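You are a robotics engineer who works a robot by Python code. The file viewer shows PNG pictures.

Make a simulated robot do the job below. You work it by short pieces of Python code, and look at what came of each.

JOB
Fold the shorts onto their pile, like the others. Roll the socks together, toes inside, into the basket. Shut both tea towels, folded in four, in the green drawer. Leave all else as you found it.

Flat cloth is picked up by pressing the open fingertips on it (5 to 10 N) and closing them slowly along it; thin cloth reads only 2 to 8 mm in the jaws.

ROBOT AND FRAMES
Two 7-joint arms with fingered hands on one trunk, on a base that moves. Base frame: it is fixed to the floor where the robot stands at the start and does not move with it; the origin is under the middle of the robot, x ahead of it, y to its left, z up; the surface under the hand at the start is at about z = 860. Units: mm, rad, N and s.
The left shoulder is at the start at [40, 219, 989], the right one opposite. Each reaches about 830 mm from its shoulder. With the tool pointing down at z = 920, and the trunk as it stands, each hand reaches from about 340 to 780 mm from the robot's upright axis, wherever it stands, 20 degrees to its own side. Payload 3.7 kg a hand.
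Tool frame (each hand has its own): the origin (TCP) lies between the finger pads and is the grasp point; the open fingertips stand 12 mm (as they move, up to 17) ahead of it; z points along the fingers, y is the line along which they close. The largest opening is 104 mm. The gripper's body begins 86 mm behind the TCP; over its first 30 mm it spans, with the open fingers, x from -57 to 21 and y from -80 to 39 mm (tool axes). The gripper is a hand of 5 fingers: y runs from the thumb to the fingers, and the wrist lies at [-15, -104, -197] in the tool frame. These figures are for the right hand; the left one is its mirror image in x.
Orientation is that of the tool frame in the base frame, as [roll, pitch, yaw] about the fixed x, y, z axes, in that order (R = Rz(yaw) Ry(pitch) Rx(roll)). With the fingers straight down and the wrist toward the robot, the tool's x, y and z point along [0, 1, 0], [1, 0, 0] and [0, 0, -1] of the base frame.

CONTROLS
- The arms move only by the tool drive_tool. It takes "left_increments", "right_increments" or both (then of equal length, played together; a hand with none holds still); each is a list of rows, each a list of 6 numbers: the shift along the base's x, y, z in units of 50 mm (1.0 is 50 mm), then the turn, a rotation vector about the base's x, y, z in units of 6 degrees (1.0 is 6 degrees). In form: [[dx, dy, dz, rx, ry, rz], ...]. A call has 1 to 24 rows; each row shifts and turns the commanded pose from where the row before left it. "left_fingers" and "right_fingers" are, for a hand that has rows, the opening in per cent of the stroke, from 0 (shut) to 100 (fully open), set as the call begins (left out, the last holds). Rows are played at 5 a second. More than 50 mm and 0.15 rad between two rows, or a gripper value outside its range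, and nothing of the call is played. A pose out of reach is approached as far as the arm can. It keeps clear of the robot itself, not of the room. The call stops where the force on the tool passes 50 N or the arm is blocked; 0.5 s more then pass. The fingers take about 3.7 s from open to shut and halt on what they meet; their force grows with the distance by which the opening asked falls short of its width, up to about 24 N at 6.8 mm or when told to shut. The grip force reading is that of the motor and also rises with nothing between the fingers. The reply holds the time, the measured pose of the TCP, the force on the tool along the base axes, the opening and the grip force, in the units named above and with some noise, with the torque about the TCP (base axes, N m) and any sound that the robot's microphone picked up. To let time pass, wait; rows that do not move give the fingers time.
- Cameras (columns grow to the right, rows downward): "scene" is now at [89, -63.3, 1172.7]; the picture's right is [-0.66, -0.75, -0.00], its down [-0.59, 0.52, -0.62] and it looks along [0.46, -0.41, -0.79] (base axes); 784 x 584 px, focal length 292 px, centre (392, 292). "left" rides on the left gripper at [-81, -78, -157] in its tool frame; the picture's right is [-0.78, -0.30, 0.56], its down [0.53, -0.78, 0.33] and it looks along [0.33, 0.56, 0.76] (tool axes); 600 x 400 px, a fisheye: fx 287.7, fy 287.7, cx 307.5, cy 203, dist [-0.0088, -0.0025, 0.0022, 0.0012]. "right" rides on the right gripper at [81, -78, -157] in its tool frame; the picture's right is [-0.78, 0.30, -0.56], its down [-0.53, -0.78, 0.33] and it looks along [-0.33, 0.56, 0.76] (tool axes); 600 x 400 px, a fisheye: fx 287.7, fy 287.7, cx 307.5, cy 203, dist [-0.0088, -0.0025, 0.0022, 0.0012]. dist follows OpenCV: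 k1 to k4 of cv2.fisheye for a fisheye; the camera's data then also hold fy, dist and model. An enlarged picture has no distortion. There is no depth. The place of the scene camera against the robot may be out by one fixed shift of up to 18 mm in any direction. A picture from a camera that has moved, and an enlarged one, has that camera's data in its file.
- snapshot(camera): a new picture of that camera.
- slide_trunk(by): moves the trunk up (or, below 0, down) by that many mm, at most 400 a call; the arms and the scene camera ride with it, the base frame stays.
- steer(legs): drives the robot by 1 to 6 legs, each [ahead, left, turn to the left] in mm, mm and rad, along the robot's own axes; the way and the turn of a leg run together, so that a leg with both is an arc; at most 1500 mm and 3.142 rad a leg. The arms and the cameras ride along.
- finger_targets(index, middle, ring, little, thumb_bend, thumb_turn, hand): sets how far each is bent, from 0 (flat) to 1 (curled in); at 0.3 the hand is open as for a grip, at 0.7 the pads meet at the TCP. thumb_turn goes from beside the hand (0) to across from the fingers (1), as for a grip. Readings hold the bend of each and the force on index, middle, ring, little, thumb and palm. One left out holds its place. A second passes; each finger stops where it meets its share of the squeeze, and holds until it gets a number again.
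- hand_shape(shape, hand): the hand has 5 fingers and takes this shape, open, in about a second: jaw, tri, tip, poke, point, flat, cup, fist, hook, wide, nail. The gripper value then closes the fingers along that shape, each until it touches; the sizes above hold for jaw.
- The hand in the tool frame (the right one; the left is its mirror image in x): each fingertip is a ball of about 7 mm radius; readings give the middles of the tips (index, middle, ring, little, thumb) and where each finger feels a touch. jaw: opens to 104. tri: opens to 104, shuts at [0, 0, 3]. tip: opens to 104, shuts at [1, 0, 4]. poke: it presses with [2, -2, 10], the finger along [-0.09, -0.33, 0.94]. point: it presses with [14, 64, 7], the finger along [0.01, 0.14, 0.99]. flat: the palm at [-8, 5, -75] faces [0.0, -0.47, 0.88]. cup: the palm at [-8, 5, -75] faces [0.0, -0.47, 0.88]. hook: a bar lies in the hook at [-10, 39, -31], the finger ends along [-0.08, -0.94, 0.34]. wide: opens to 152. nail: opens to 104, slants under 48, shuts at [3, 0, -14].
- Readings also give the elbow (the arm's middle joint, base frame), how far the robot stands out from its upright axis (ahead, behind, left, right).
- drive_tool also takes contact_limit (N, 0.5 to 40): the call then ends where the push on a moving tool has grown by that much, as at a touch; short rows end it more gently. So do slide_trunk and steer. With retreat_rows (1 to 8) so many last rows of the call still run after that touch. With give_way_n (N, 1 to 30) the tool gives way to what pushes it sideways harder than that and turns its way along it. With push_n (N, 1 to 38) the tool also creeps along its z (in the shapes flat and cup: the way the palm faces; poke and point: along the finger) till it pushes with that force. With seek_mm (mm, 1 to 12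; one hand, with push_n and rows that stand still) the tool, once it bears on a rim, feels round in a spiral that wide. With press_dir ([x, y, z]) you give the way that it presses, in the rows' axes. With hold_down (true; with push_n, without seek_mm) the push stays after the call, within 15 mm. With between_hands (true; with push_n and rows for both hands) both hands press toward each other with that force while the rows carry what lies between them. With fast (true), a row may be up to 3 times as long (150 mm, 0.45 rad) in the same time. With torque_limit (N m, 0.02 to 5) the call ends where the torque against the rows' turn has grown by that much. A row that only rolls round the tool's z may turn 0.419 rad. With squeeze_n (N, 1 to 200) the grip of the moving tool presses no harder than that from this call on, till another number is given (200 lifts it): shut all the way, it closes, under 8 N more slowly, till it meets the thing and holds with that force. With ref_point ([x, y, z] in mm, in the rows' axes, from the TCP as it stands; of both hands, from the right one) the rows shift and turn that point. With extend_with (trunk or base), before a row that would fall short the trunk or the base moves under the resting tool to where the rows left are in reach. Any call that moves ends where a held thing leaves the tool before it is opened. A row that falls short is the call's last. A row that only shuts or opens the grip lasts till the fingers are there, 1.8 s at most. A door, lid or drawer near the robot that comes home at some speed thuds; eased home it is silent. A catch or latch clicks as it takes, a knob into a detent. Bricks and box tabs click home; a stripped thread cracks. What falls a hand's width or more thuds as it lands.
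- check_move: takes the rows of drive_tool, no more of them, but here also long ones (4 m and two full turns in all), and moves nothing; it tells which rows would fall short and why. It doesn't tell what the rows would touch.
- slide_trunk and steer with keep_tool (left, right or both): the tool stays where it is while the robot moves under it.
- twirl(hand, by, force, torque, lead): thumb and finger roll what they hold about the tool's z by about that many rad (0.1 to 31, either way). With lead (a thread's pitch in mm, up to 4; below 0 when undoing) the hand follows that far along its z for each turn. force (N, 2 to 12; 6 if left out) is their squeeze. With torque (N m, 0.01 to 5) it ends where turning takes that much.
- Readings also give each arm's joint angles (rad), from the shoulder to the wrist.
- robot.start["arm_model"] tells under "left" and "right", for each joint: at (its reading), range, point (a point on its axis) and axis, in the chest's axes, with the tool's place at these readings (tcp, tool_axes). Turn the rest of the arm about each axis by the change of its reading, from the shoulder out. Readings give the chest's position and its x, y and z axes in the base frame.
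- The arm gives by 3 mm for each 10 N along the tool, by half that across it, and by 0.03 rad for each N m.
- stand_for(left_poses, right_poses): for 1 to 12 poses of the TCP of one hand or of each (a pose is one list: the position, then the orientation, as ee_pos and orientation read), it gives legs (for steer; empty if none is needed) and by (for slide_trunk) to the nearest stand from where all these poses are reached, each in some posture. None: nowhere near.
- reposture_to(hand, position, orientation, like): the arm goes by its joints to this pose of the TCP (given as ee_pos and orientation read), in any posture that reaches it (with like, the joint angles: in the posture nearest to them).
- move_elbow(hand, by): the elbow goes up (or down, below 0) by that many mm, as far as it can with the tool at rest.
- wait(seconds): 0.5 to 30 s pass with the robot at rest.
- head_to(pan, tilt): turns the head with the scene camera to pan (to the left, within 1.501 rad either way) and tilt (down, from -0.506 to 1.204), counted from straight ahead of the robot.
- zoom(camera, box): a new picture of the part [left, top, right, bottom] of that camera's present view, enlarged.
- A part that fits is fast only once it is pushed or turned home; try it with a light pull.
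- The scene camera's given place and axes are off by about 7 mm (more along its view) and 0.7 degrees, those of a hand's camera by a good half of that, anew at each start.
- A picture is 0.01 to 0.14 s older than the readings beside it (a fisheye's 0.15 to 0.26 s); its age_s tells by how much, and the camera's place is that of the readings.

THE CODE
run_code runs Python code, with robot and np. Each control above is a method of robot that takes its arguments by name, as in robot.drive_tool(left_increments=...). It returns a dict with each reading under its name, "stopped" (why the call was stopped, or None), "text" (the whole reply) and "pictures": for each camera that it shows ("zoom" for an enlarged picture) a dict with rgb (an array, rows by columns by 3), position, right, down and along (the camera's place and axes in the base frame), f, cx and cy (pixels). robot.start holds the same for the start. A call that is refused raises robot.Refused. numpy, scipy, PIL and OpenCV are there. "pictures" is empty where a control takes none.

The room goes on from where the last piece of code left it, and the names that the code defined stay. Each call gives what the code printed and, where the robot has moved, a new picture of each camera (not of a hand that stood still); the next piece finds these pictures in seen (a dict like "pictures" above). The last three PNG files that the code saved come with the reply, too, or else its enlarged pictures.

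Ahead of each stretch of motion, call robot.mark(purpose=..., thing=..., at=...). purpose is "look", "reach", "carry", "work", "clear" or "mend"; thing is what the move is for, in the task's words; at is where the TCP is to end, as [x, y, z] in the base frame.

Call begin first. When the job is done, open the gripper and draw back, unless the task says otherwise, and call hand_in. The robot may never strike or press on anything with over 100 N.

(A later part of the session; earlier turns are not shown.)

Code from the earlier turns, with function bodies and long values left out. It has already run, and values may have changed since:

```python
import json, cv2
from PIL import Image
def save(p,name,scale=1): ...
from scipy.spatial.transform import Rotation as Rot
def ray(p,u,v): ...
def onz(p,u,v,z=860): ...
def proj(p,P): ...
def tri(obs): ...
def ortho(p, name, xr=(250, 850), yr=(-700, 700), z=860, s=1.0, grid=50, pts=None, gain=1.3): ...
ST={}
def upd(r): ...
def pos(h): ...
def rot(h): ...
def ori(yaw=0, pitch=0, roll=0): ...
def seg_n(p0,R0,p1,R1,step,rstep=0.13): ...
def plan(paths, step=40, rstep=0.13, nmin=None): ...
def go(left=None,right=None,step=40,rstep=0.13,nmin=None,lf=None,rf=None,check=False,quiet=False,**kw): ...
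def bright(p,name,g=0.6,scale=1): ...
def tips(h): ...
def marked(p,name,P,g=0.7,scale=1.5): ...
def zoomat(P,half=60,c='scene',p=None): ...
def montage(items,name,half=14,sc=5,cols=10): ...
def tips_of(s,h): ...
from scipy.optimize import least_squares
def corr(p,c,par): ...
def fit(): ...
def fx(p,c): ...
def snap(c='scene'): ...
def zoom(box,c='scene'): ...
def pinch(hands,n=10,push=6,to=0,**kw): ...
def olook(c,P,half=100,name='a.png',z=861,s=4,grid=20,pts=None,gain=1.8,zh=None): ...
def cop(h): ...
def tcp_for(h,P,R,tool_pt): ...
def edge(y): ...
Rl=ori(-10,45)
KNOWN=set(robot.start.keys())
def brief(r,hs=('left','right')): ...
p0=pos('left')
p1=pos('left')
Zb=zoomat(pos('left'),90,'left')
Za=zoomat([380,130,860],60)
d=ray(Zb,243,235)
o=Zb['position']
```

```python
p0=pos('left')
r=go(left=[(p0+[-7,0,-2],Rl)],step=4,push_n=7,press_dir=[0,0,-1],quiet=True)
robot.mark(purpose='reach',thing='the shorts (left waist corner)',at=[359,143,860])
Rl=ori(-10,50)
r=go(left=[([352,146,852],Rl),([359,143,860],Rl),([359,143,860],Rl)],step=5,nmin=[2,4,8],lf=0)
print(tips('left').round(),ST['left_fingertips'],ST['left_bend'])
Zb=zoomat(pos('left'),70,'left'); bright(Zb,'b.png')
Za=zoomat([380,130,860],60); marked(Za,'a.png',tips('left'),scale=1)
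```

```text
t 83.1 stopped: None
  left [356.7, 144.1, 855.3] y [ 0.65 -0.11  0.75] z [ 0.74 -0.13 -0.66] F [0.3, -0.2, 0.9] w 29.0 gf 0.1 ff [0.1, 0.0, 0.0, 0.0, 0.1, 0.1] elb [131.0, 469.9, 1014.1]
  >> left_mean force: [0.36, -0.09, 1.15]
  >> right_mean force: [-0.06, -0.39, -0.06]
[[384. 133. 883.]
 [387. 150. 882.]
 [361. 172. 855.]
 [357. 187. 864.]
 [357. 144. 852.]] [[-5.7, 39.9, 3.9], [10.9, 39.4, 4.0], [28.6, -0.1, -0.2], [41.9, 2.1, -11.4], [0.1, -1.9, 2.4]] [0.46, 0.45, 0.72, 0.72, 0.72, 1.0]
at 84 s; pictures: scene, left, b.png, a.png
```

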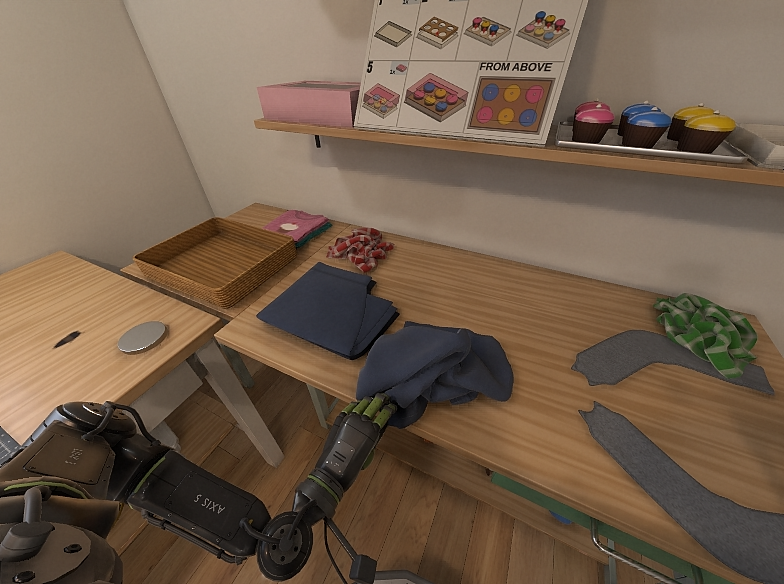

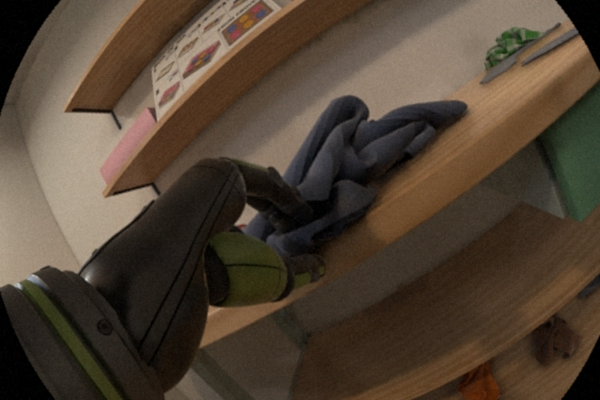

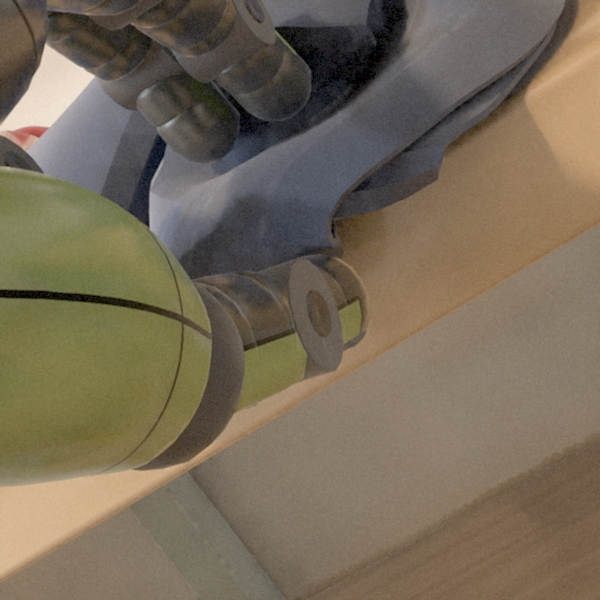

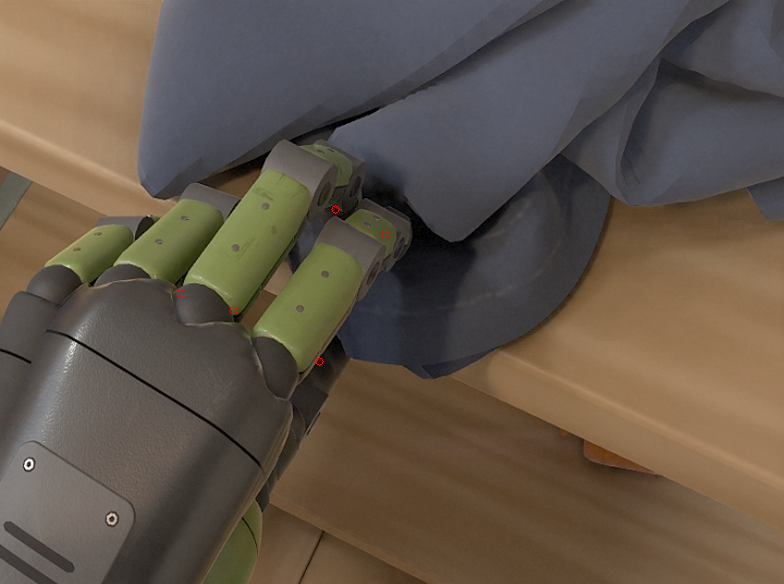

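```python
r=go(left=[([358,143,861],Rl),([358,143,861],Rl)],nmin=[2,6],lf=0)
print(tips('left').round(),ST['left_fingertips'],ST['left_bend'])
Zb=zoomat(pos('left'),70,'left'); bright(Zb,'b.png')
```

```text
t 86.4 stopped: None
  left [358.5, 142.3, 862.6] y [ 0.63 -0.11  0.77] z [ 0.76 -0.13 -0.64] F [1.7, -0.4, 4.0] w 6.6 gf 24.1 ff [0.1, 0.1, 0.0, 0.0, 0.0, 0.0] elb [132.1, 470.0, 1014.0]
  >> left_mean force: [1.63, -0.37, 3.97]
  >> right_mean force: [-0.03, -0.41, -0.05]
[[371. 134. 874.]
 [374. 151. 873.]
 [370. 168. 870.]
 [364. 185. 880.]
 [359. 142. 862.]] [[-6.1, 17.4, 3.7], [11.7, 16.6, 4.4], [27.6, 10.0, 0.8], [43.1, 12.0, -12.3], [0.3, 0.1, 0.8]] [0.62, 0.63, 0.68, 0.68, 0.7, 1.0]
at 86 s; pictures: scene, left, b.png
```

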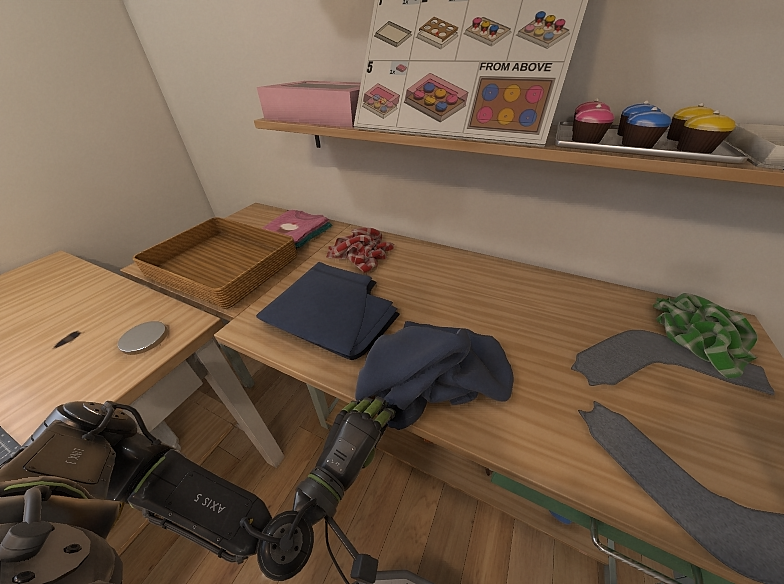

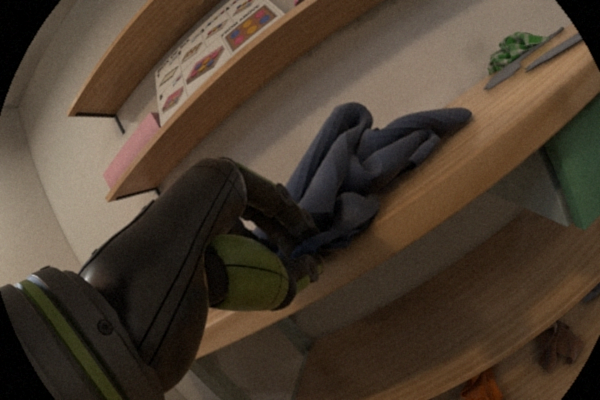

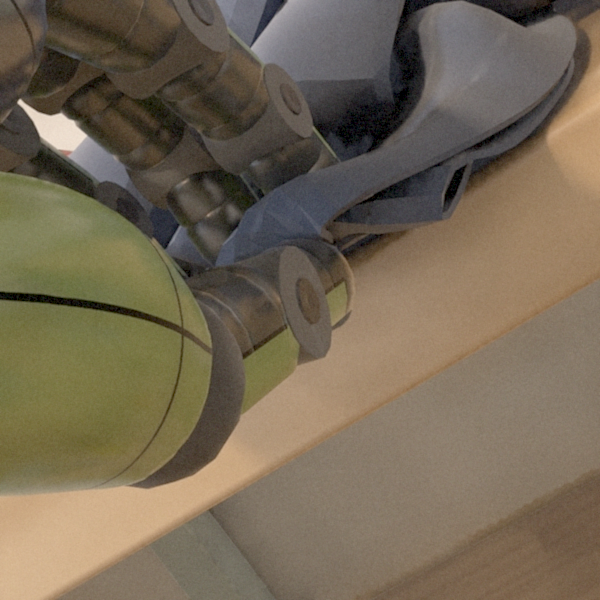

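```python
robot.mark(purpose='work',thing='the shorts (lift by the waist corner)',at=[450,150,1000])
r=go(left=[([362,143,885],Rl),([450,150,1000],ori(-10,35))],step=20)
print(ST['left_fingertips'],ST['left_bend'])
Zb=zoomat(pos('left'),70,'left'); bright(Zb,'b.png')
Za=zoomat([470,100,940],110); bright(Za,'a.png')
```

```text
t 88.8 stopped: None
  left [450.6, 150.7, 997.8] y [ 0.81 -0.14  0.57] z [ 0.56 -0.1  -0.82] F [0.5, -0.2, -0.2] w 6.4 gf 24.1 ff [0.0, 0.0, 0.0, 0.0, 0.0, 0.0] elb [190.9, 486.9, 1105.0]
[[-6.2, 17.0, 3.8], [11.2, 15.4, 3.5], [27.6, 10.0, 0.8], [43.1, 12.0, -12.3], [0.3, 0.1, 0.8]] [0.63, 0.64, 0.68, 0.68, 0.7, 1.0]
at 89 s; pictures: scene, left, b.png, a.png
```

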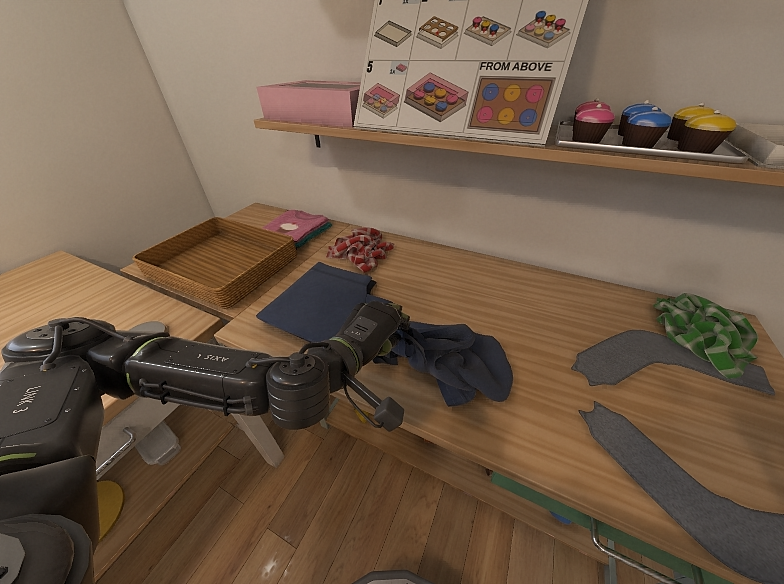

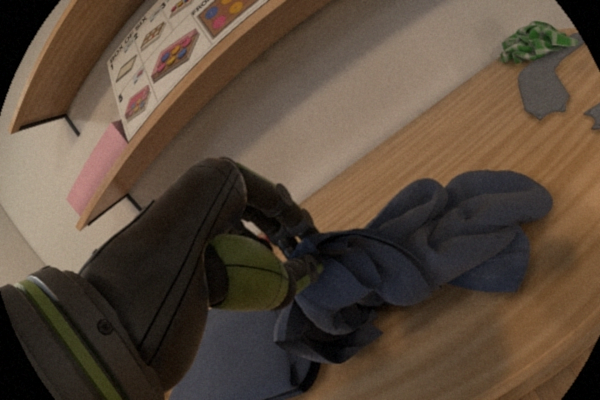

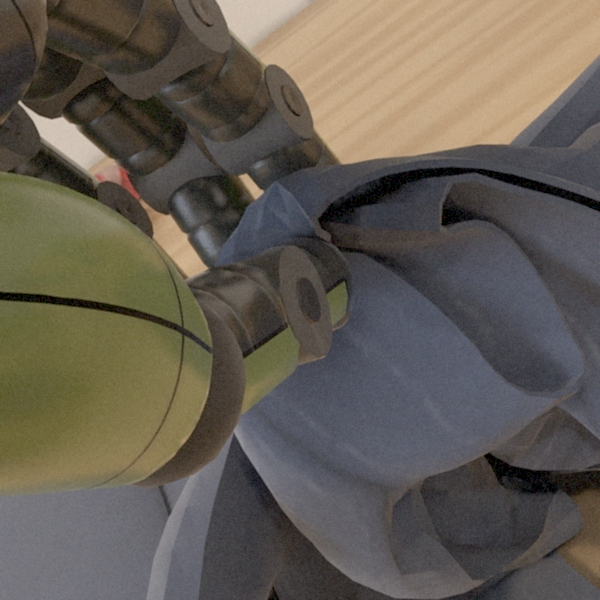

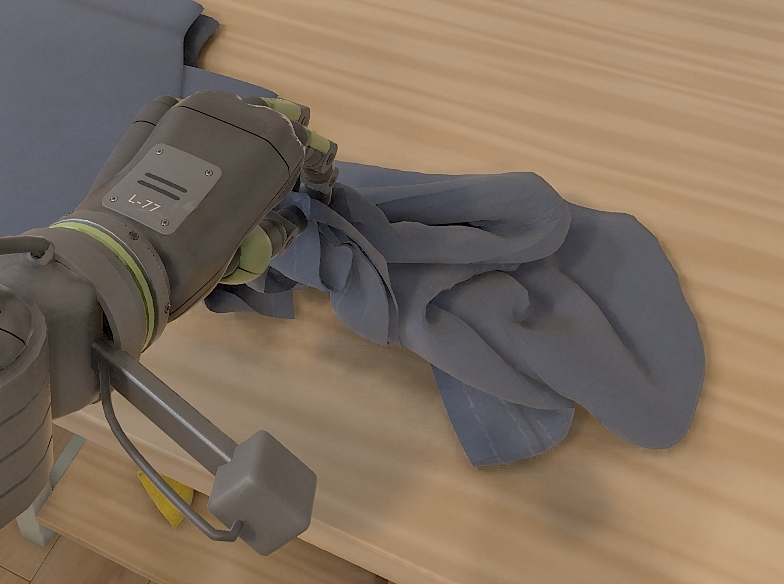

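```python
go(left=[([500,110,1200],ori(-15,25)),([510,80,1400],ori(-20,25))],check=True)
robot.mark(purpose='work',thing='the shorts (let them hang open)',at=[510,80,1400])
r=go(left=[([500,110,1200],ori(-15,25)),([510,80,1400],ori(-20,25))],step=30)
print(ST['left_fingertips'],ST['left_bend'])
bright(snap('scene'),'a.png',scale=1.6)
```

```text
n 12 every row is in reach
left fingertips at the last pose, as now bent (base frame): [[523.0, 69.0, 1404.0], [528.0, 85.0, 1403.0], [528.0, 103.0, 1405.0], [530.0, 118.0, 1416.0], [510.0, 80.0, 1400.0]]
t 96.8 stopped: None
  left [510.2, 79.9, 1400.7] y [ 0.85 -0.31  0.42] z [ 0.4  -0.14 -0.91] F [0.2, -0.1, -1.8] w 6.4 gf 23.6 ff [0.0, 0.0, 0.0, 0.0, 0.0, 0.1] elb [288.8, 355.9, 1329.0]
[[-6.2, 17.0, 3.8], [11.3, 14.7, 2.6], [27.6, 10.0, 0.8], [43.1, 12.0, -12.3], [0.3, 0.1, 0.8]] [0.63, 0.64, 0.68, 0.68, 0.7, 1.0]
at 97 s; pictures: scene, left, a.png
```

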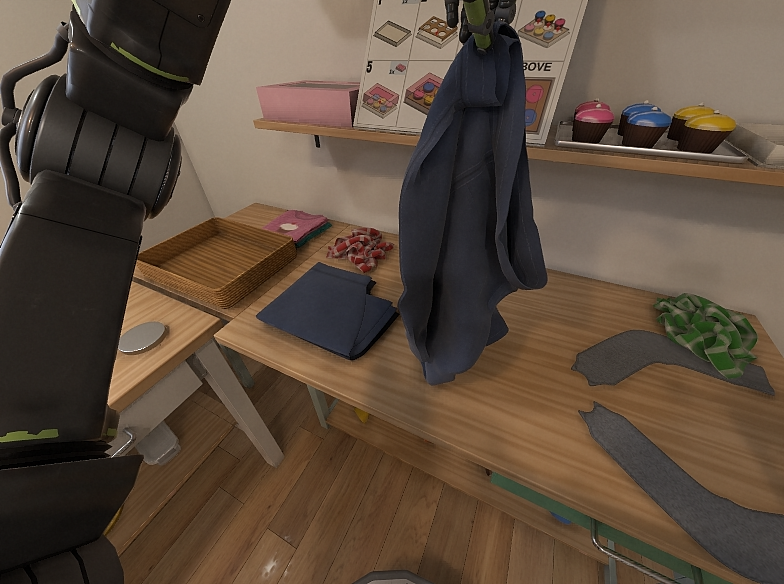

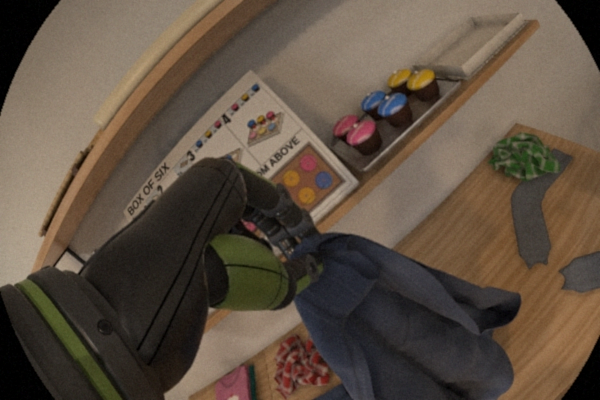

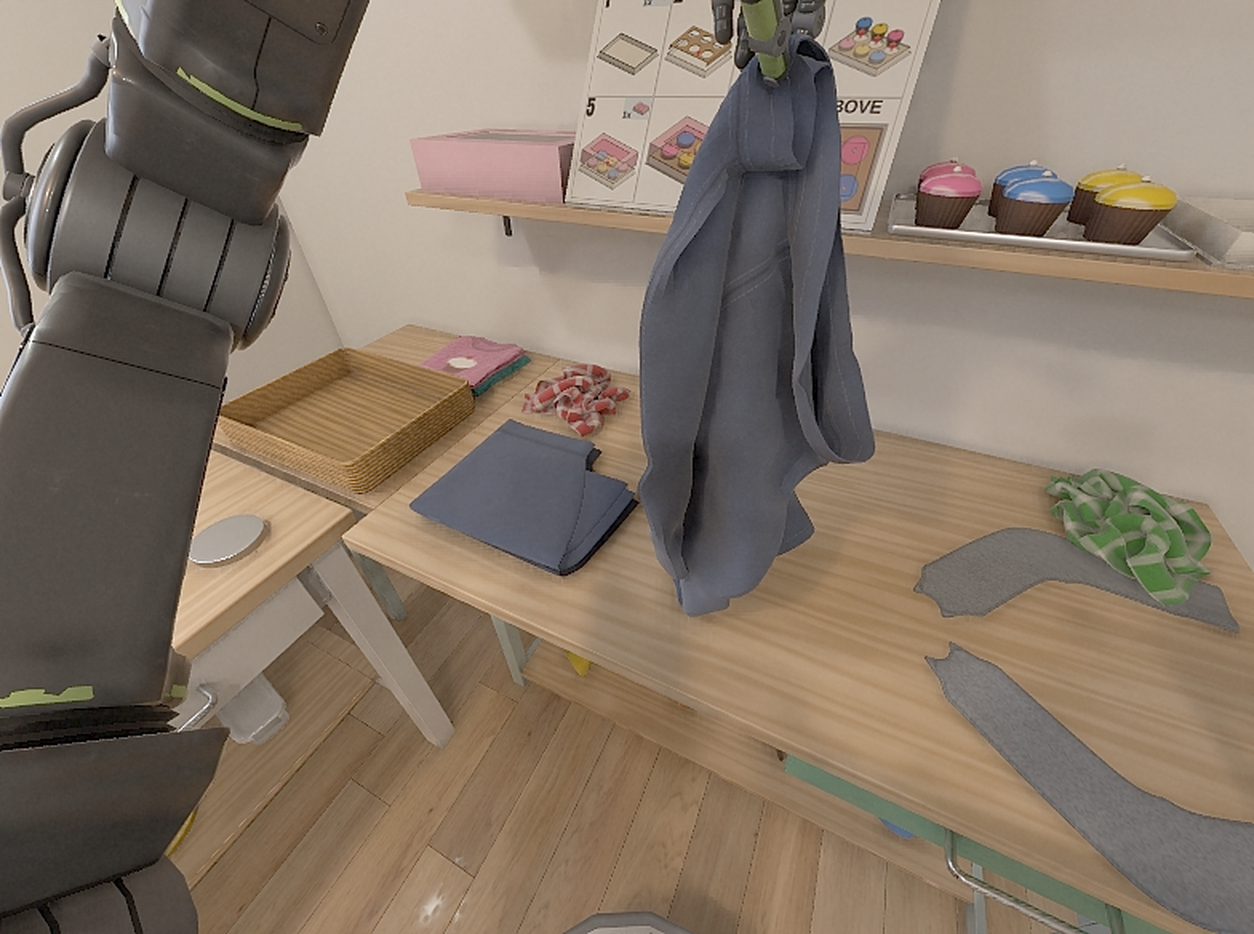

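```python
Z1=zoom([400,10,580,144]); Z2=zoom([440,190,590,302]); Z3=zoom([400,240,560,400],'left')
bright(Z1,'a.png',g=0.5,scale=1.3);bright(Z2,'b.png',g=0.5,scale=1.3);bright(Z3,'c.png',g=0.5,scale=1.3)
```

```text
at 100 s; pictures: a.png, b.png, c.png
```

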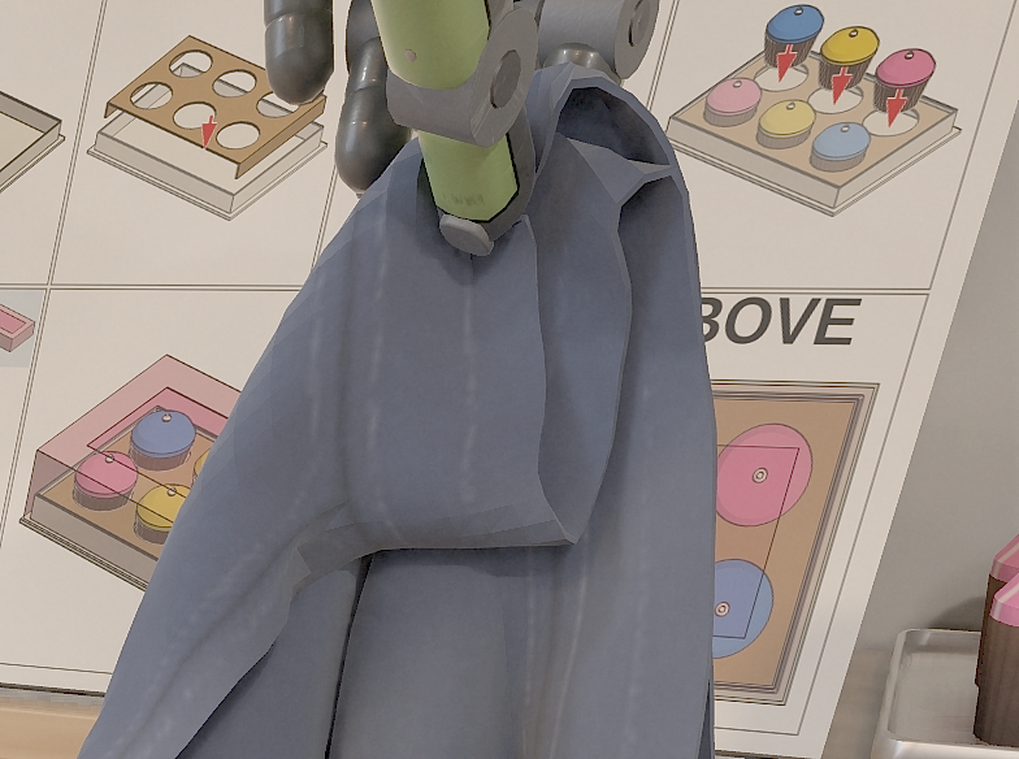

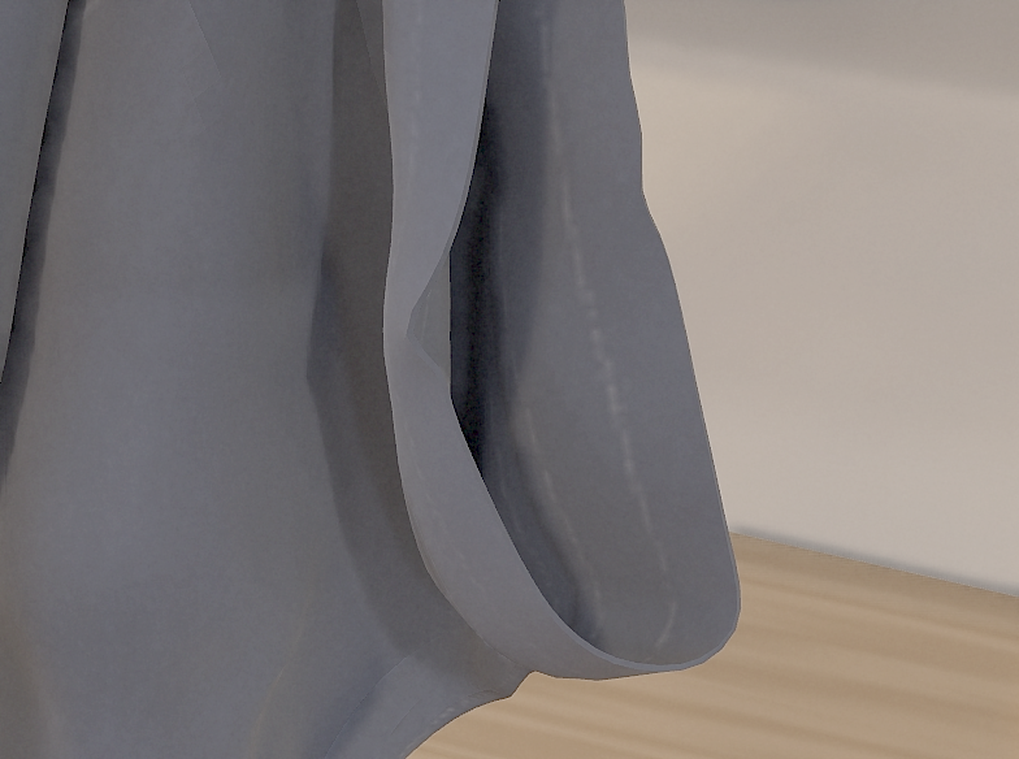

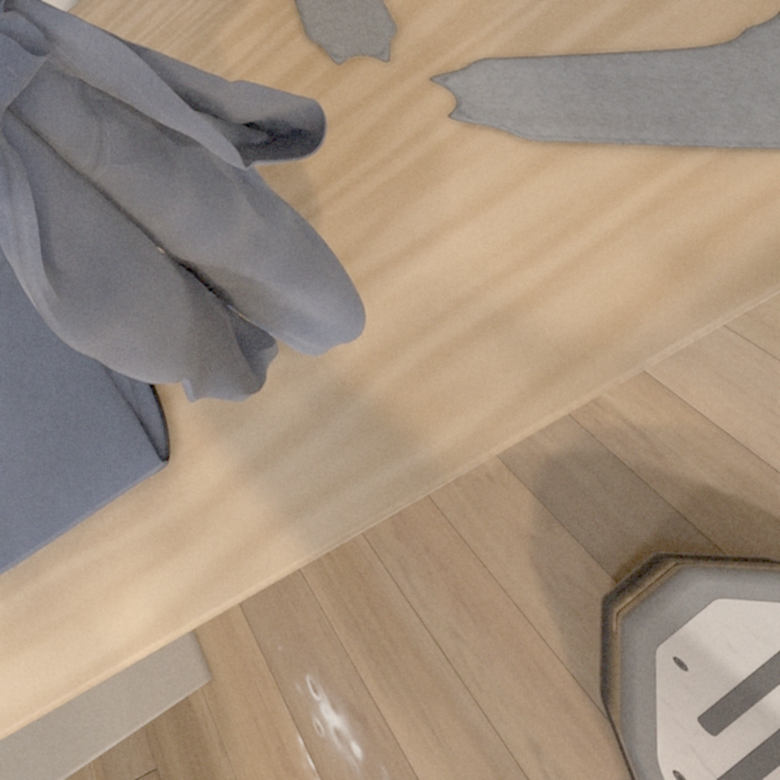

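```python
def epi(pa,ua,va,pb,zs):
    o=pa['position'];d=ray(pa,ua,va)
    P=np.array([o+d*(z-o[2])/d[2] for z in zs]); return P,proj(pb,P)
Z3=zoom([455,270,535,350],'left')
im=(255*(Z3['rgb']/255.)**0.5).astype(np.uint8); im=cv2.resize(im,None,fx=1.5,fy=1.5)
for k,(u,v) in enumerate([(738,600),(670,668),(560,620),(407,335),(643,195),(530,672)]):
    zs=np.arange(1000,1200,20); P,q=epi(Z2,u/1.3,v/1.3,Z3,zs)
    col=[(255,0,0),(0,255,0),(255,255,0),(0,255,255),(255,0,255),(255,255,255)][k]
    for z,w in zip(zs,q):
        cv2.circle(im,(int(w[0]*1.5),int(w[1]*1.5)),3,col,-1); cv2.putText(im,str(z),(int(w[0]*1.5)+4,int(w[1]*1.5)),0,0.35,col,1)
    print(k,P[[2,5,8]].round().tolist())
Image.fromarray(im).save('a.png')
```

```text
0 [[664.0, -94.0, 1040.0], [574.0, -73.0, 1100.0], [484.0, -51.0, 1160.0]]
1 [[625.0, -75.0, 1040.0], [541.0, -57.0, 1100.0], [458.0, -38.0, 1160.0]]
2 [[637.0, -46.0, 1040.0], [552.0, -32.0, 1100.0], [466.0, -19.0, 1160.0]]
3 [[790.0, 9.0, 1040.0], [679.0, 13.0, 1100.0], [568.0, 18.0, 1160.0]]
4 [[931.0, -69.0, 1040.0], [796.0, -52.0, 1100.0], [661.0, -34.0, 1160.0]]
5 [[610.0, -39.0, 1040.0], [529.0, -26.0, 1100.0], [448.0, -14.0, 1160.0]]
at 101 s; pictures: a.png
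```

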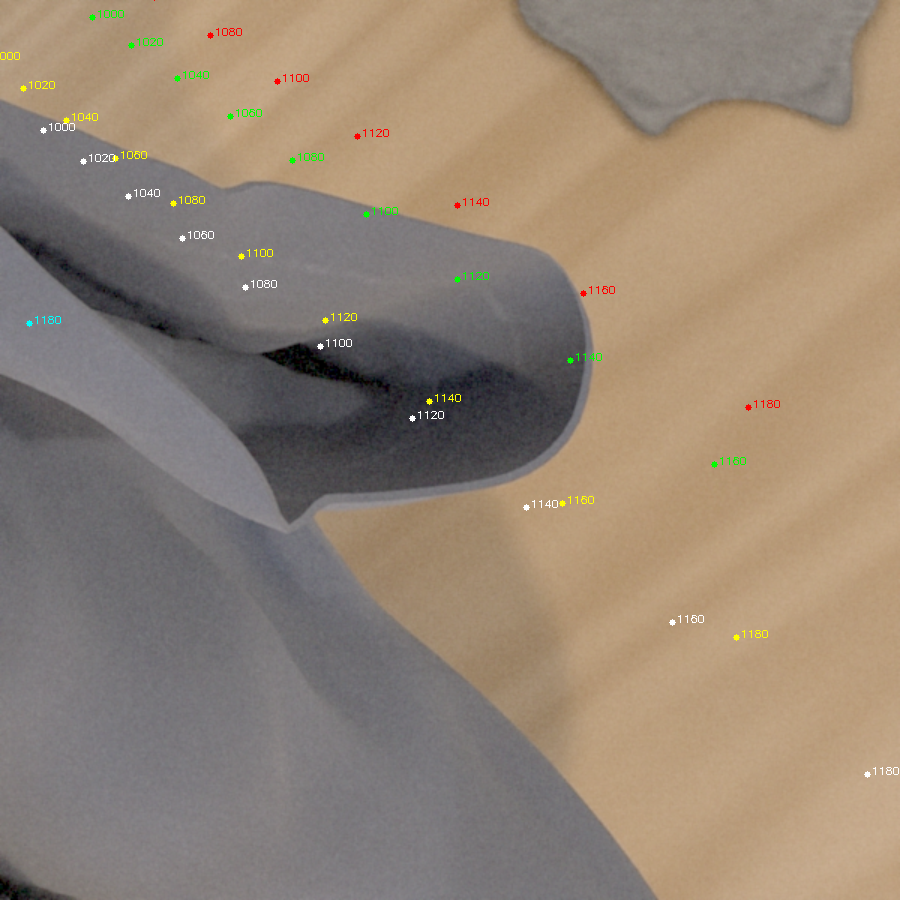

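```python
def frame(z,y):
    z=np.array(z,float);z/=np.linalg.norm(z);y=np.array(y,float);y-=z*(y@z);y/=np.linalg.norm(y)
    return Rot.from_matrix(np.array([np.cross(y,z),y,z]).T)
Rr=frame([0.76,0.38,-0.53],[0.45,-0.9,0]); print(Rr.as_matrix().round(2))
G=np.array([509,-30,1148.]); zt=Rr.as_matrix()[:,2]
path=[(G-zt*85,Rr)]
go(right=path+[(G,Rr)],check=True)
```

```text
[[ 0.47  0.45  0.76]
 [ 0.24 -0.89  0.38]
 [ 0.85  0.   -0.53]]
n 15 right hand would fall short: row 5, 6, 7, 8, 9, 10, 11, 12 (row 5: joint 4 at its end (1 is at the shoulder); short by 12.0 mm and 0.035 rad; another posture of the arm reaches the last pose; with extend_with the robot looks for a place from which the rows are in reach)
right fingertips at the last pose, as now bent (base frame): [[539.0, -78.0, 1153.0], [532.0, -82.0, 1138.0], [521.0, -88.0, 1126.0], [498.0, -97.0, 1123.0], [483.0, 25.0, 1149.0]]
at 101 s; pictures: scene
```

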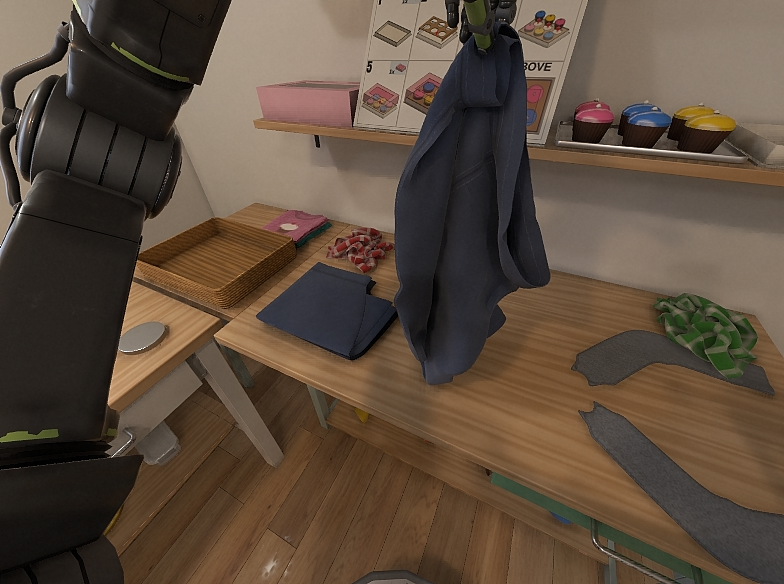

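```python
from scipy.spatial.transform import Slerp
def slerp(Ra,Rb,t): return Slerp([0,1],Rot.concatenate([Ra,Rb]))(t)
def shoulder(h):
    c=np.array(ST['chest position']);A=np.array(ST['chest axes']); return c+A[0]*39.7+A[1]*(219 if h=='left' else -219)
def wrist(h,P,R): return np.array(P)+R.apply([15 if h=='left' else -15,-104,-197])
def wd(h,P,R): return round(float(np.linalg.norm(wrist(h,P,R)-shoulder(h))))
Rm=slerp(rot('right'),Rr,0.45)
path=[([460,-280,1130],Rm),(G-zt*85,Rr)]
print([wd('right',*w) for w in path])
go(right=path+[(G,Rr)],check=True)
```

```text
[291, 282]
n 16 right hand would fall short: row 13, 14, 15, 16 (row 13: joint 1, 2, 7 at its end (1 is at the shoulder); short by 33.0 mm and 0.122 rad; another posture of the arm reaches the last pose; with extend_with the robot looks for a place from which the rows are in reach)
right fingertips at the last pose, as now bent (base frame): [[539.0, -78.0, 1153.0], [532.0, -83.0, 1138.0], [521.0, -89.0, 1126.0], [499.0, -98.0, 1123.0], [483.0, 24.0, 1149.0]]
at 101 s; pictures: scene
```

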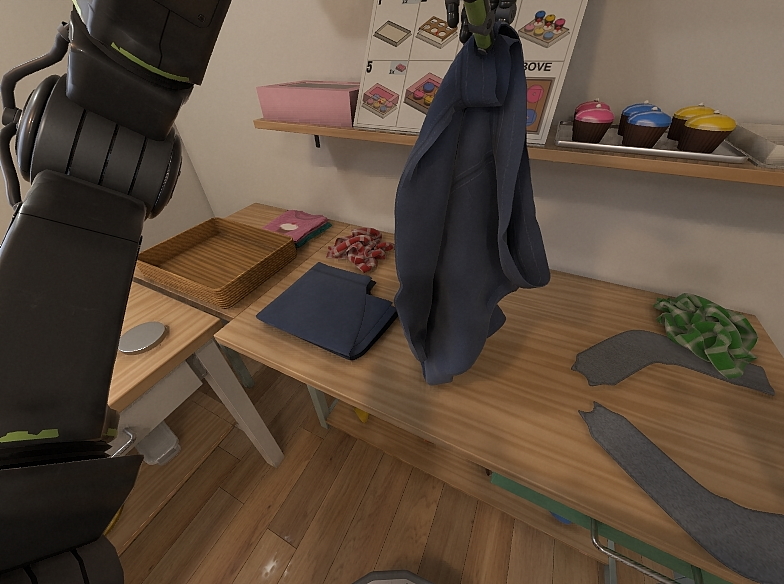

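```python
AM=robot.start['arm_model']
def fk_chest(h,q):
    m=AM[h]; R=np.eye(3); t=np.zeros(3); pts=[]
    for i in range(7):
        a=np.array(m['axis'][i]);a/=np.linalg.norm(a); p=np.array(m['point'][i]); pts.append(R@p+t)
        Ri=Rot.from_rotvec(a*(q[i]-m['at'][i])).as_matrix()
        t=R@(p-Ri@p)+t; R=R@Ri
    return R@np.array(m['tcp'])+t, Rot.from_matrix(R@np.array(m['tool_axes']).T), np.array(pts)
def chest(base=None):
    if base is None: return np.array(ST['chest position']),np.array(ST['chest axes']).T
    return np.array([base[0],base[1],base[3]]),Rot.from_euler('z',base[2]).as_matrix()
def fk(h,q,base=None):
    c,A=chest(base); p,R,pts=fk_chest(h,q); return c+A@p,Rot.from_matrix(A)*R,c+pts@A.T
def ik(h,P,R,q0,base=None,w=0.5):
    lo,hi=np.array(AM[h]['range']).T; mid=(lo+hi)/2
    def res(q):
        p,Rq,_=fk(h,q,base); return np.r_[p-P,200*(Rq*R.inv()).as_rotvec(),w*(q-q0)]
    so=least_squares(res,np.clip(q0,lo+1e-3,hi-1e-3),bounds=(lo,hi),max_nfev=60)
    return so.x,np.linalg.norm(so.fun[:6])
def sols(h,P,R,base=None,n=25,show=True):
    lo,hi=np.array(AM[h]['range']).T; rng=np.random.default_rng(0); out=[]
    for k in range(n):
        q,e=ik(h,np.array(P,float),R,rng.uniform(lo,hi)*0.7+0.3*(lo+hi)/2,base)
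        if e<2: out.append((np.min(np.minimum(q-lo,hi-q)),q,fk(h,q,base)[2][3]))
    out.sort(key=lambda a:-a[0])
    if show:
        for m,q,e in out[:8]: print(round(m,2),q.round(2),e.round())
    return out
print(fk('right',ST['right_joint angles'])[0],ST['right_ee_pos'],fk('left',ST['left_joint angles'])[0],ST['left_joint angles'])
o=sols('right',G,Rr); print(); o=sols('right',[510,-230,1400],ori(10,25))
```

```text
[ 316.12697605 -449.78529518 1082.02372772] [316.1, -451.9, 1080.4] [ 509.92660714   82.0389261  1400.8090743 ] [2.051, 0.497, -1.002, 1.527, 1.251, -1.559, 0.677]
0.16 [ 1.93  0.33 -1.73  2.1  -2.33  1.84  0.01] [ 329. -303. 1293.]
0.04 [ 0.66 -0.36 -0.55  2.1   2.36  1.87 -1.63] [234. -96. 967.]
0.0 [ 1.69  0.34 -1.49  2.1  -2.53  2.01 -0.19] [ 345. -305. 1225.]
0.0 [ 0.64 -0.4  -0.53  2.1  -0.82 -1.83  1.48] [226. -86. 966.]
0.0 [ 0.64 -0.4  -0.53  2.1  -0.82 -1.83  1.48] [226. -86. 966.]
0.0 [ 0.64 -0.4  -0.53  2.1  -0.82 -1.83  1.48] [226. -86. 966.]
0.0 [ 0.78 -0.2  -0.65  2.1   2.53  2.01 -1.46] [ 269. -145.  979.]
0.0 [ 0.64 -0.4  -0.53  2.1  -0.82 -1.83  1.48] [226. -86. 966.]

0.61 [ 2.32  0.87 -1.4   1.57  1.48 -1.39  0.6 ] [ 200. -447. 1340.]
0.46 [ 2.37  0.87 -1.47  1.57 -1.63  1.36 -2.54] [ 193. -448. 1346.]
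0.45 [ 2.22  0.85 -1.25  1.57 -1.73  1.47 -2.55] [ 216. -444. 1327.]
0.42 [ 2.06  0.8  -1.    1.57 -1.85  1.59 -2.58] [ 242. -434. 1307.]
0.38 [ 2.02  0.78 -0.94  1.57  1.26 -1.63  0.55] [ 250. -430. 1301.]
0.32 [ 1.95  0.74 -0.83  1.57  1.2  -1.69  0.53] [ 262. -422. 1291.]
0.28 [-0.5   2.29  1.27  1.57  1.69 -1.17  0.59] [ 154. -445. 1380.]
0.26 [ 1.9   0.7  -0.73  1.57 -2.    1.74 -2.64] [ 274. -413. 1283.]
at 101 s; pictures: none, as the robot has not moved
```

```python
Rz35=Rot.from_euler('z',38,degrees=True)
Lp=np.array([505,70,1425.])
G2=Lp+Rz35.apply(G-pos('left')); Rr2=Rz35*Rr; zt=Rr2.as_matrix()[:,2]
print(G2); o=sols('right',G2,Rr2); print(); o=sols('right',G2-90*zt,Rr2)
Rm=slerp(rot('right'),Rr2,0.5)
go(left=[(pos('left')/2+Lp/2,ori(0,25)),(Lp,ori(18,25)),(Lp,ori(18,25))],right=[([450,-300,1150],Rm),(G2-zt*90,Rr2),(G2,Rr2)],check=True);
```

```text
[ 571.71558323  -17.34117559 1172.3       ]
0.58 [ 1.11  0.41 -0.71  1.94  0.57 -1.41  1.81] [ 314. -333. 1070.]
0.58 [ 1.18  0.47 -0.8   1.94  0.61 -1.36  1.88] [ 314. -349. 1089.]
0.58 [ 1.25  0.52 -0.89  1.94  0.65 -1.31  1.95] [ 313. -364. 1109.]
0.58 [ 1.66  0.68 -1.43  1.94  0.77 -1.04  2.28] [ 300. -401. 1214.]
0.58 [ 1.73  0.68 -1.5   1.94  0.78 -1.    2.33] [ 297. -403. 1229.]
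0.53 [ 1.04  0.31 -0.59  1.94  0.51 -1.48  1.69] [ 312. -306. 1046.]
0.53 [ 1.03  0.31 -0.59  1.94  0.51 -1.48  1.69] [ 312. -305. 1046.]
0.52 [ 1.98  0.66 -1.81  1.94 -2.34  0.85 -0.63] [ 284. -398. 1286.]

0.46 [ 1.26  0.69 -0.71  2.05  0.86 -1.4   1.86] [ 287. -410. 1124.]
0.46 [ 1.23  0.66 -0.67  2.05  0.85 -1.42  1.84] [ 289. -404. 1117.]
0.46 [ 1.33  0.74 -0.81  2.05  0.89 -1.33  1.92] [ 280. -423. 1143.]
0.46 [ 1.9   0.91 -1.54  2.05  1.02 -0.96  2.2 ] [ 239. -457. 1257.]
0.46 [ 1.93  0.91 -1.56  2.05  1.02 -0.95  2.21] [ 238. -457. 1261.]
0.46 [ 1.6   0.87 -1.16  2.05 -2.17  1.14 -1.07] [ 259. -449. 1202.]
0.46 [ 1.69  0.89 -1.27  2.05 -2.15  1.08 -1.03] [ 254. -453. 1218.]
0.46 [ 1.41  0.8  -0.92  2.05 -2.22  1.26 -1.17] [ 273. -434. 1163.]
n 16 every row is in reach
left fingertips at the last pose, as now bent (base frame): [[522.0, 69.0, 1428.0], [515.0, 85.0, 1429.0], [505.0, 99.0, 1429.0], [497.0, 113.0, 1441.0], [505.0, 70.0, 1424.0]]
right fingertips at the last pose, as now bent (base frame): [[625.0, -36.0, 1177.0], [623.0, -44.0, 1162.0], [617.0, -55.0, 1150.0], [605.0, -76.0, 1147.0], [518.0, 10.0, 1173.0]]
at 101 s; pictures: scene
```

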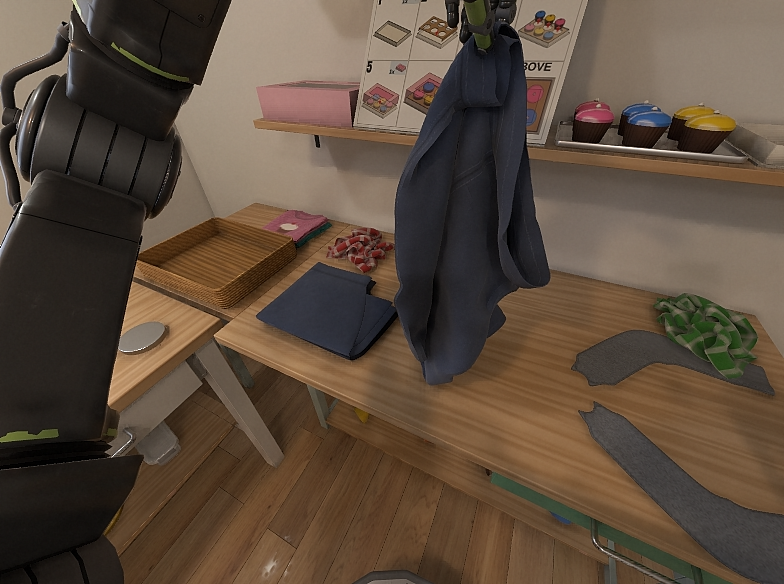

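```python
robot.mark(purpose='reach',thing='the shorts (right waist corner)',at=G2.round().tolist())
r=go(left=[(pos('left')/2+Lp/2,ori(0,25)),(Lp,ori(18,25))],right=[([450,-300,1150],Rm),(G2-zt*95,Rr2)],step=35,rstep=0.11,rf=75)
r=upd(robot.wait(seconds=1.5)); print(ST['right_joint angles'])
Za=zoomat(G2,70); marked(Za,'a.png',[G2],g=0.5,scale=1.2)
Zr=zoomat(G2,90,'right'); marked(Zr,'b.png',[G2],g=0.5,scale=1.2)
```

```text
t 104.8 stopped: None
  left [504.4, 69.6, 1424.7] y [0.86 0.28 0.43] z [ 0.41  0.13 -0.9 ] F [0.6, -0.4, -2.2] w 6.2 gf 23.7 ff [0.0, 0.1, 0.1, 0.0, 0.0, 0.0] elb [255.0, 276.1, 1414.8]
  right [535.6, -89.5, 1224.0] y [ 0.9  -0.43  0.  ] z [ 0.37  0.77 -0.53] F [0.3, -0.8, 0.0] w 78.8 gf 0.0 ff [0.0, 0.2, 0.0, 0.0, 0.0, 0.0] elb [186.0, -427.9, 1377.9]
[-0.599, 2.381, 0.833, 2.063, 1.026, -0.565, 2.548]
at 107 s; pictures: scene, right, left, a.png, b.png
```

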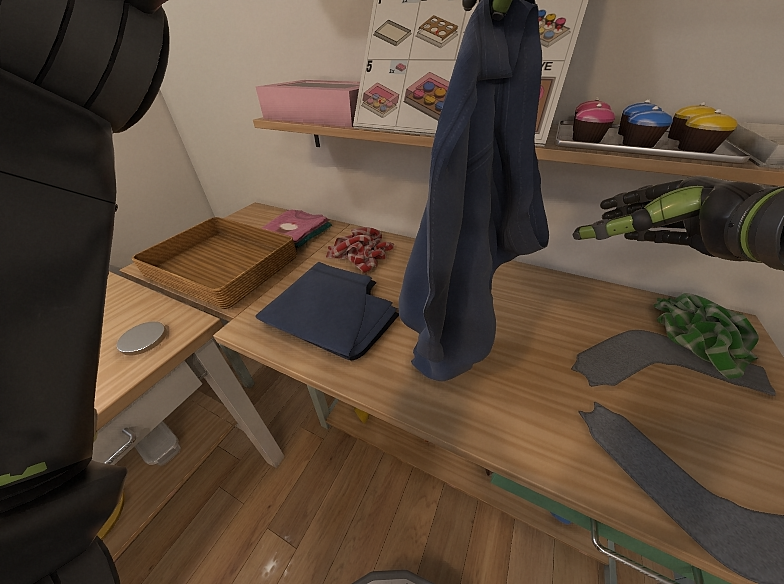

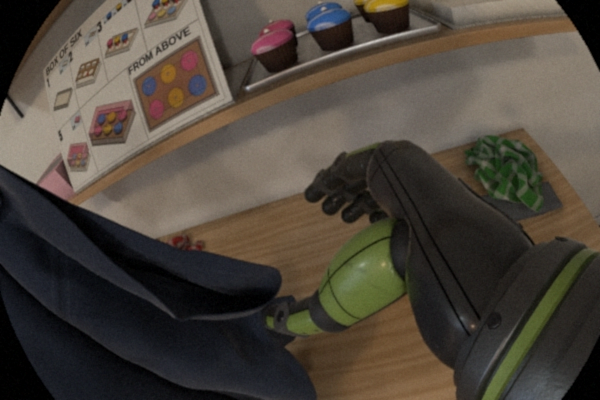

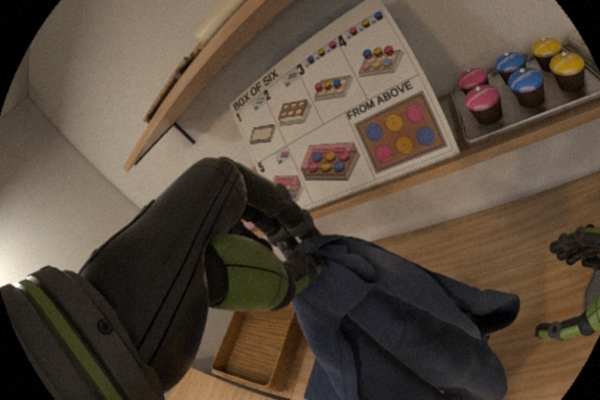

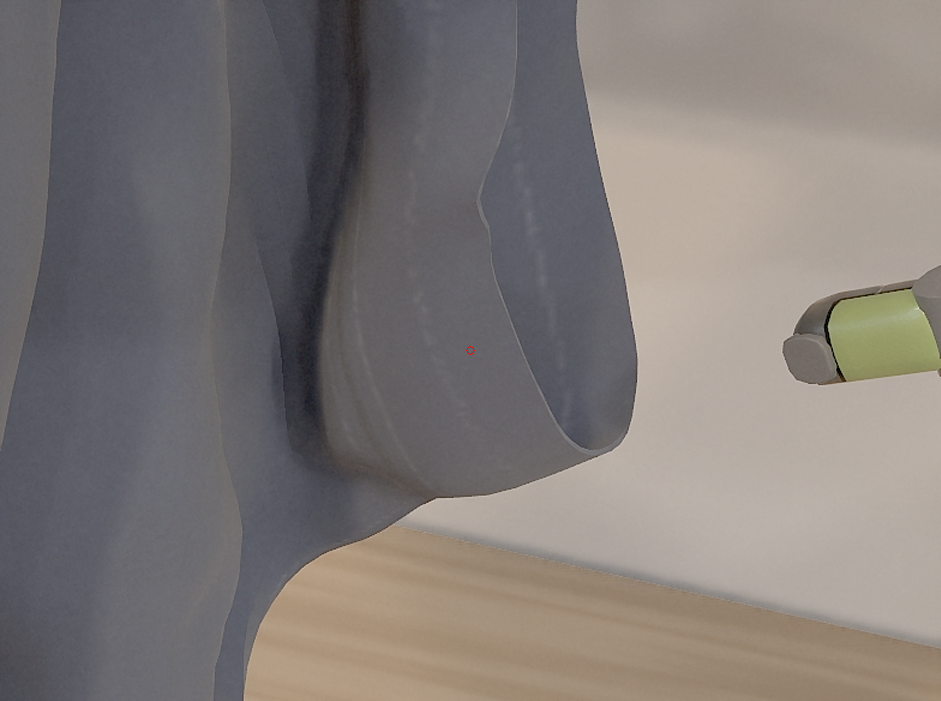

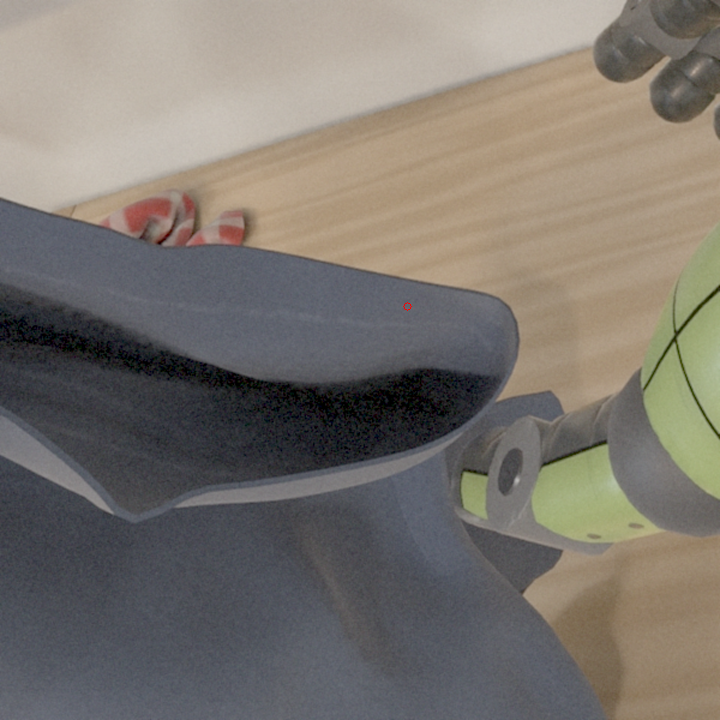

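```python
for n,a,b in [('bottom',(590,452),(505,385)),('kink',(480,205),(135,518)),('far',(636,370),(495,297)),('near',(535,385),(380,462))]:
    print(n,tri([(Za,a[0]/1.2,a[1]/1.2),(Zr,b[0]/1.2,b[1]/1.2)]))
P,q=epi(Za,437/1.2,497/1.2,Zr,np.arange(1100,1180,10)); print(np.c_[P.round(),(q*1.2).round()])
```

```text
bottom (array([ 542.7,  -43.4, 1167.7]), array([0.1, 0.1]))
kink (array([ 499.3,   -2.6, 1237.9]), array([0.2, 0.2]))
far (array([ 559.3,  -48.6, 1180.7]), array([0.9, 0.9]))
near (array([ 518.7,  -24.6, 1194. ]), array([0.1, 0.1]))
[[ 627.  -27. 1100.  535.  257.]
 [ 611.  -25. 1110.  521.  285.]
 [ 594.  -23. 1120.  505.  316.]
 [ 577.  -21. 1130.  487.  350.]
 [ 560.  -19. 1140.  467.  390.]
 [ 544.  -17. 1150.  444.  435.]
 [ 527.  -15. 1160.  418.  487.]
 [ 510.  -13. 1170.  387.  548.]]
at 107 s; pictures: none, as the robot has not moved
```

```python
G2=np.array([557,-18,1172.]); zt=Rr2.as_matrix()[:,2]
robot.mark(purpose='reach',thing='the shorts (right waist corner)',at=G2.tolist())
r=go(right=[(G2-zt*55,Rr2),(G2,Rr2)],step=18,rf=65)
Zr=zoomat(pos('right'),80,'right'); marked(Zr,'b.png',[G2],g=0.5,scale=1.0)
Za=zoomat(G2,60); marked(Za,'a.png',[G2],g=0.5,scale=1.0)
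```

```text
t 109.0 stopped: None
  right [556.4, -17.6, 1172.4] y [ 0.9  -0.43  0.  ] z [ 0.36  0.77 -0.53] F [0.4, -1.0, 0.3] w 69.1 gf 0.1 ff [0.0, 0.0, 0.1, 0.0, 0.0, 0.0] elb [266.0, -391.0, 1330.9]
at 109 s; pictures: scene, right, b.png, a.png
```

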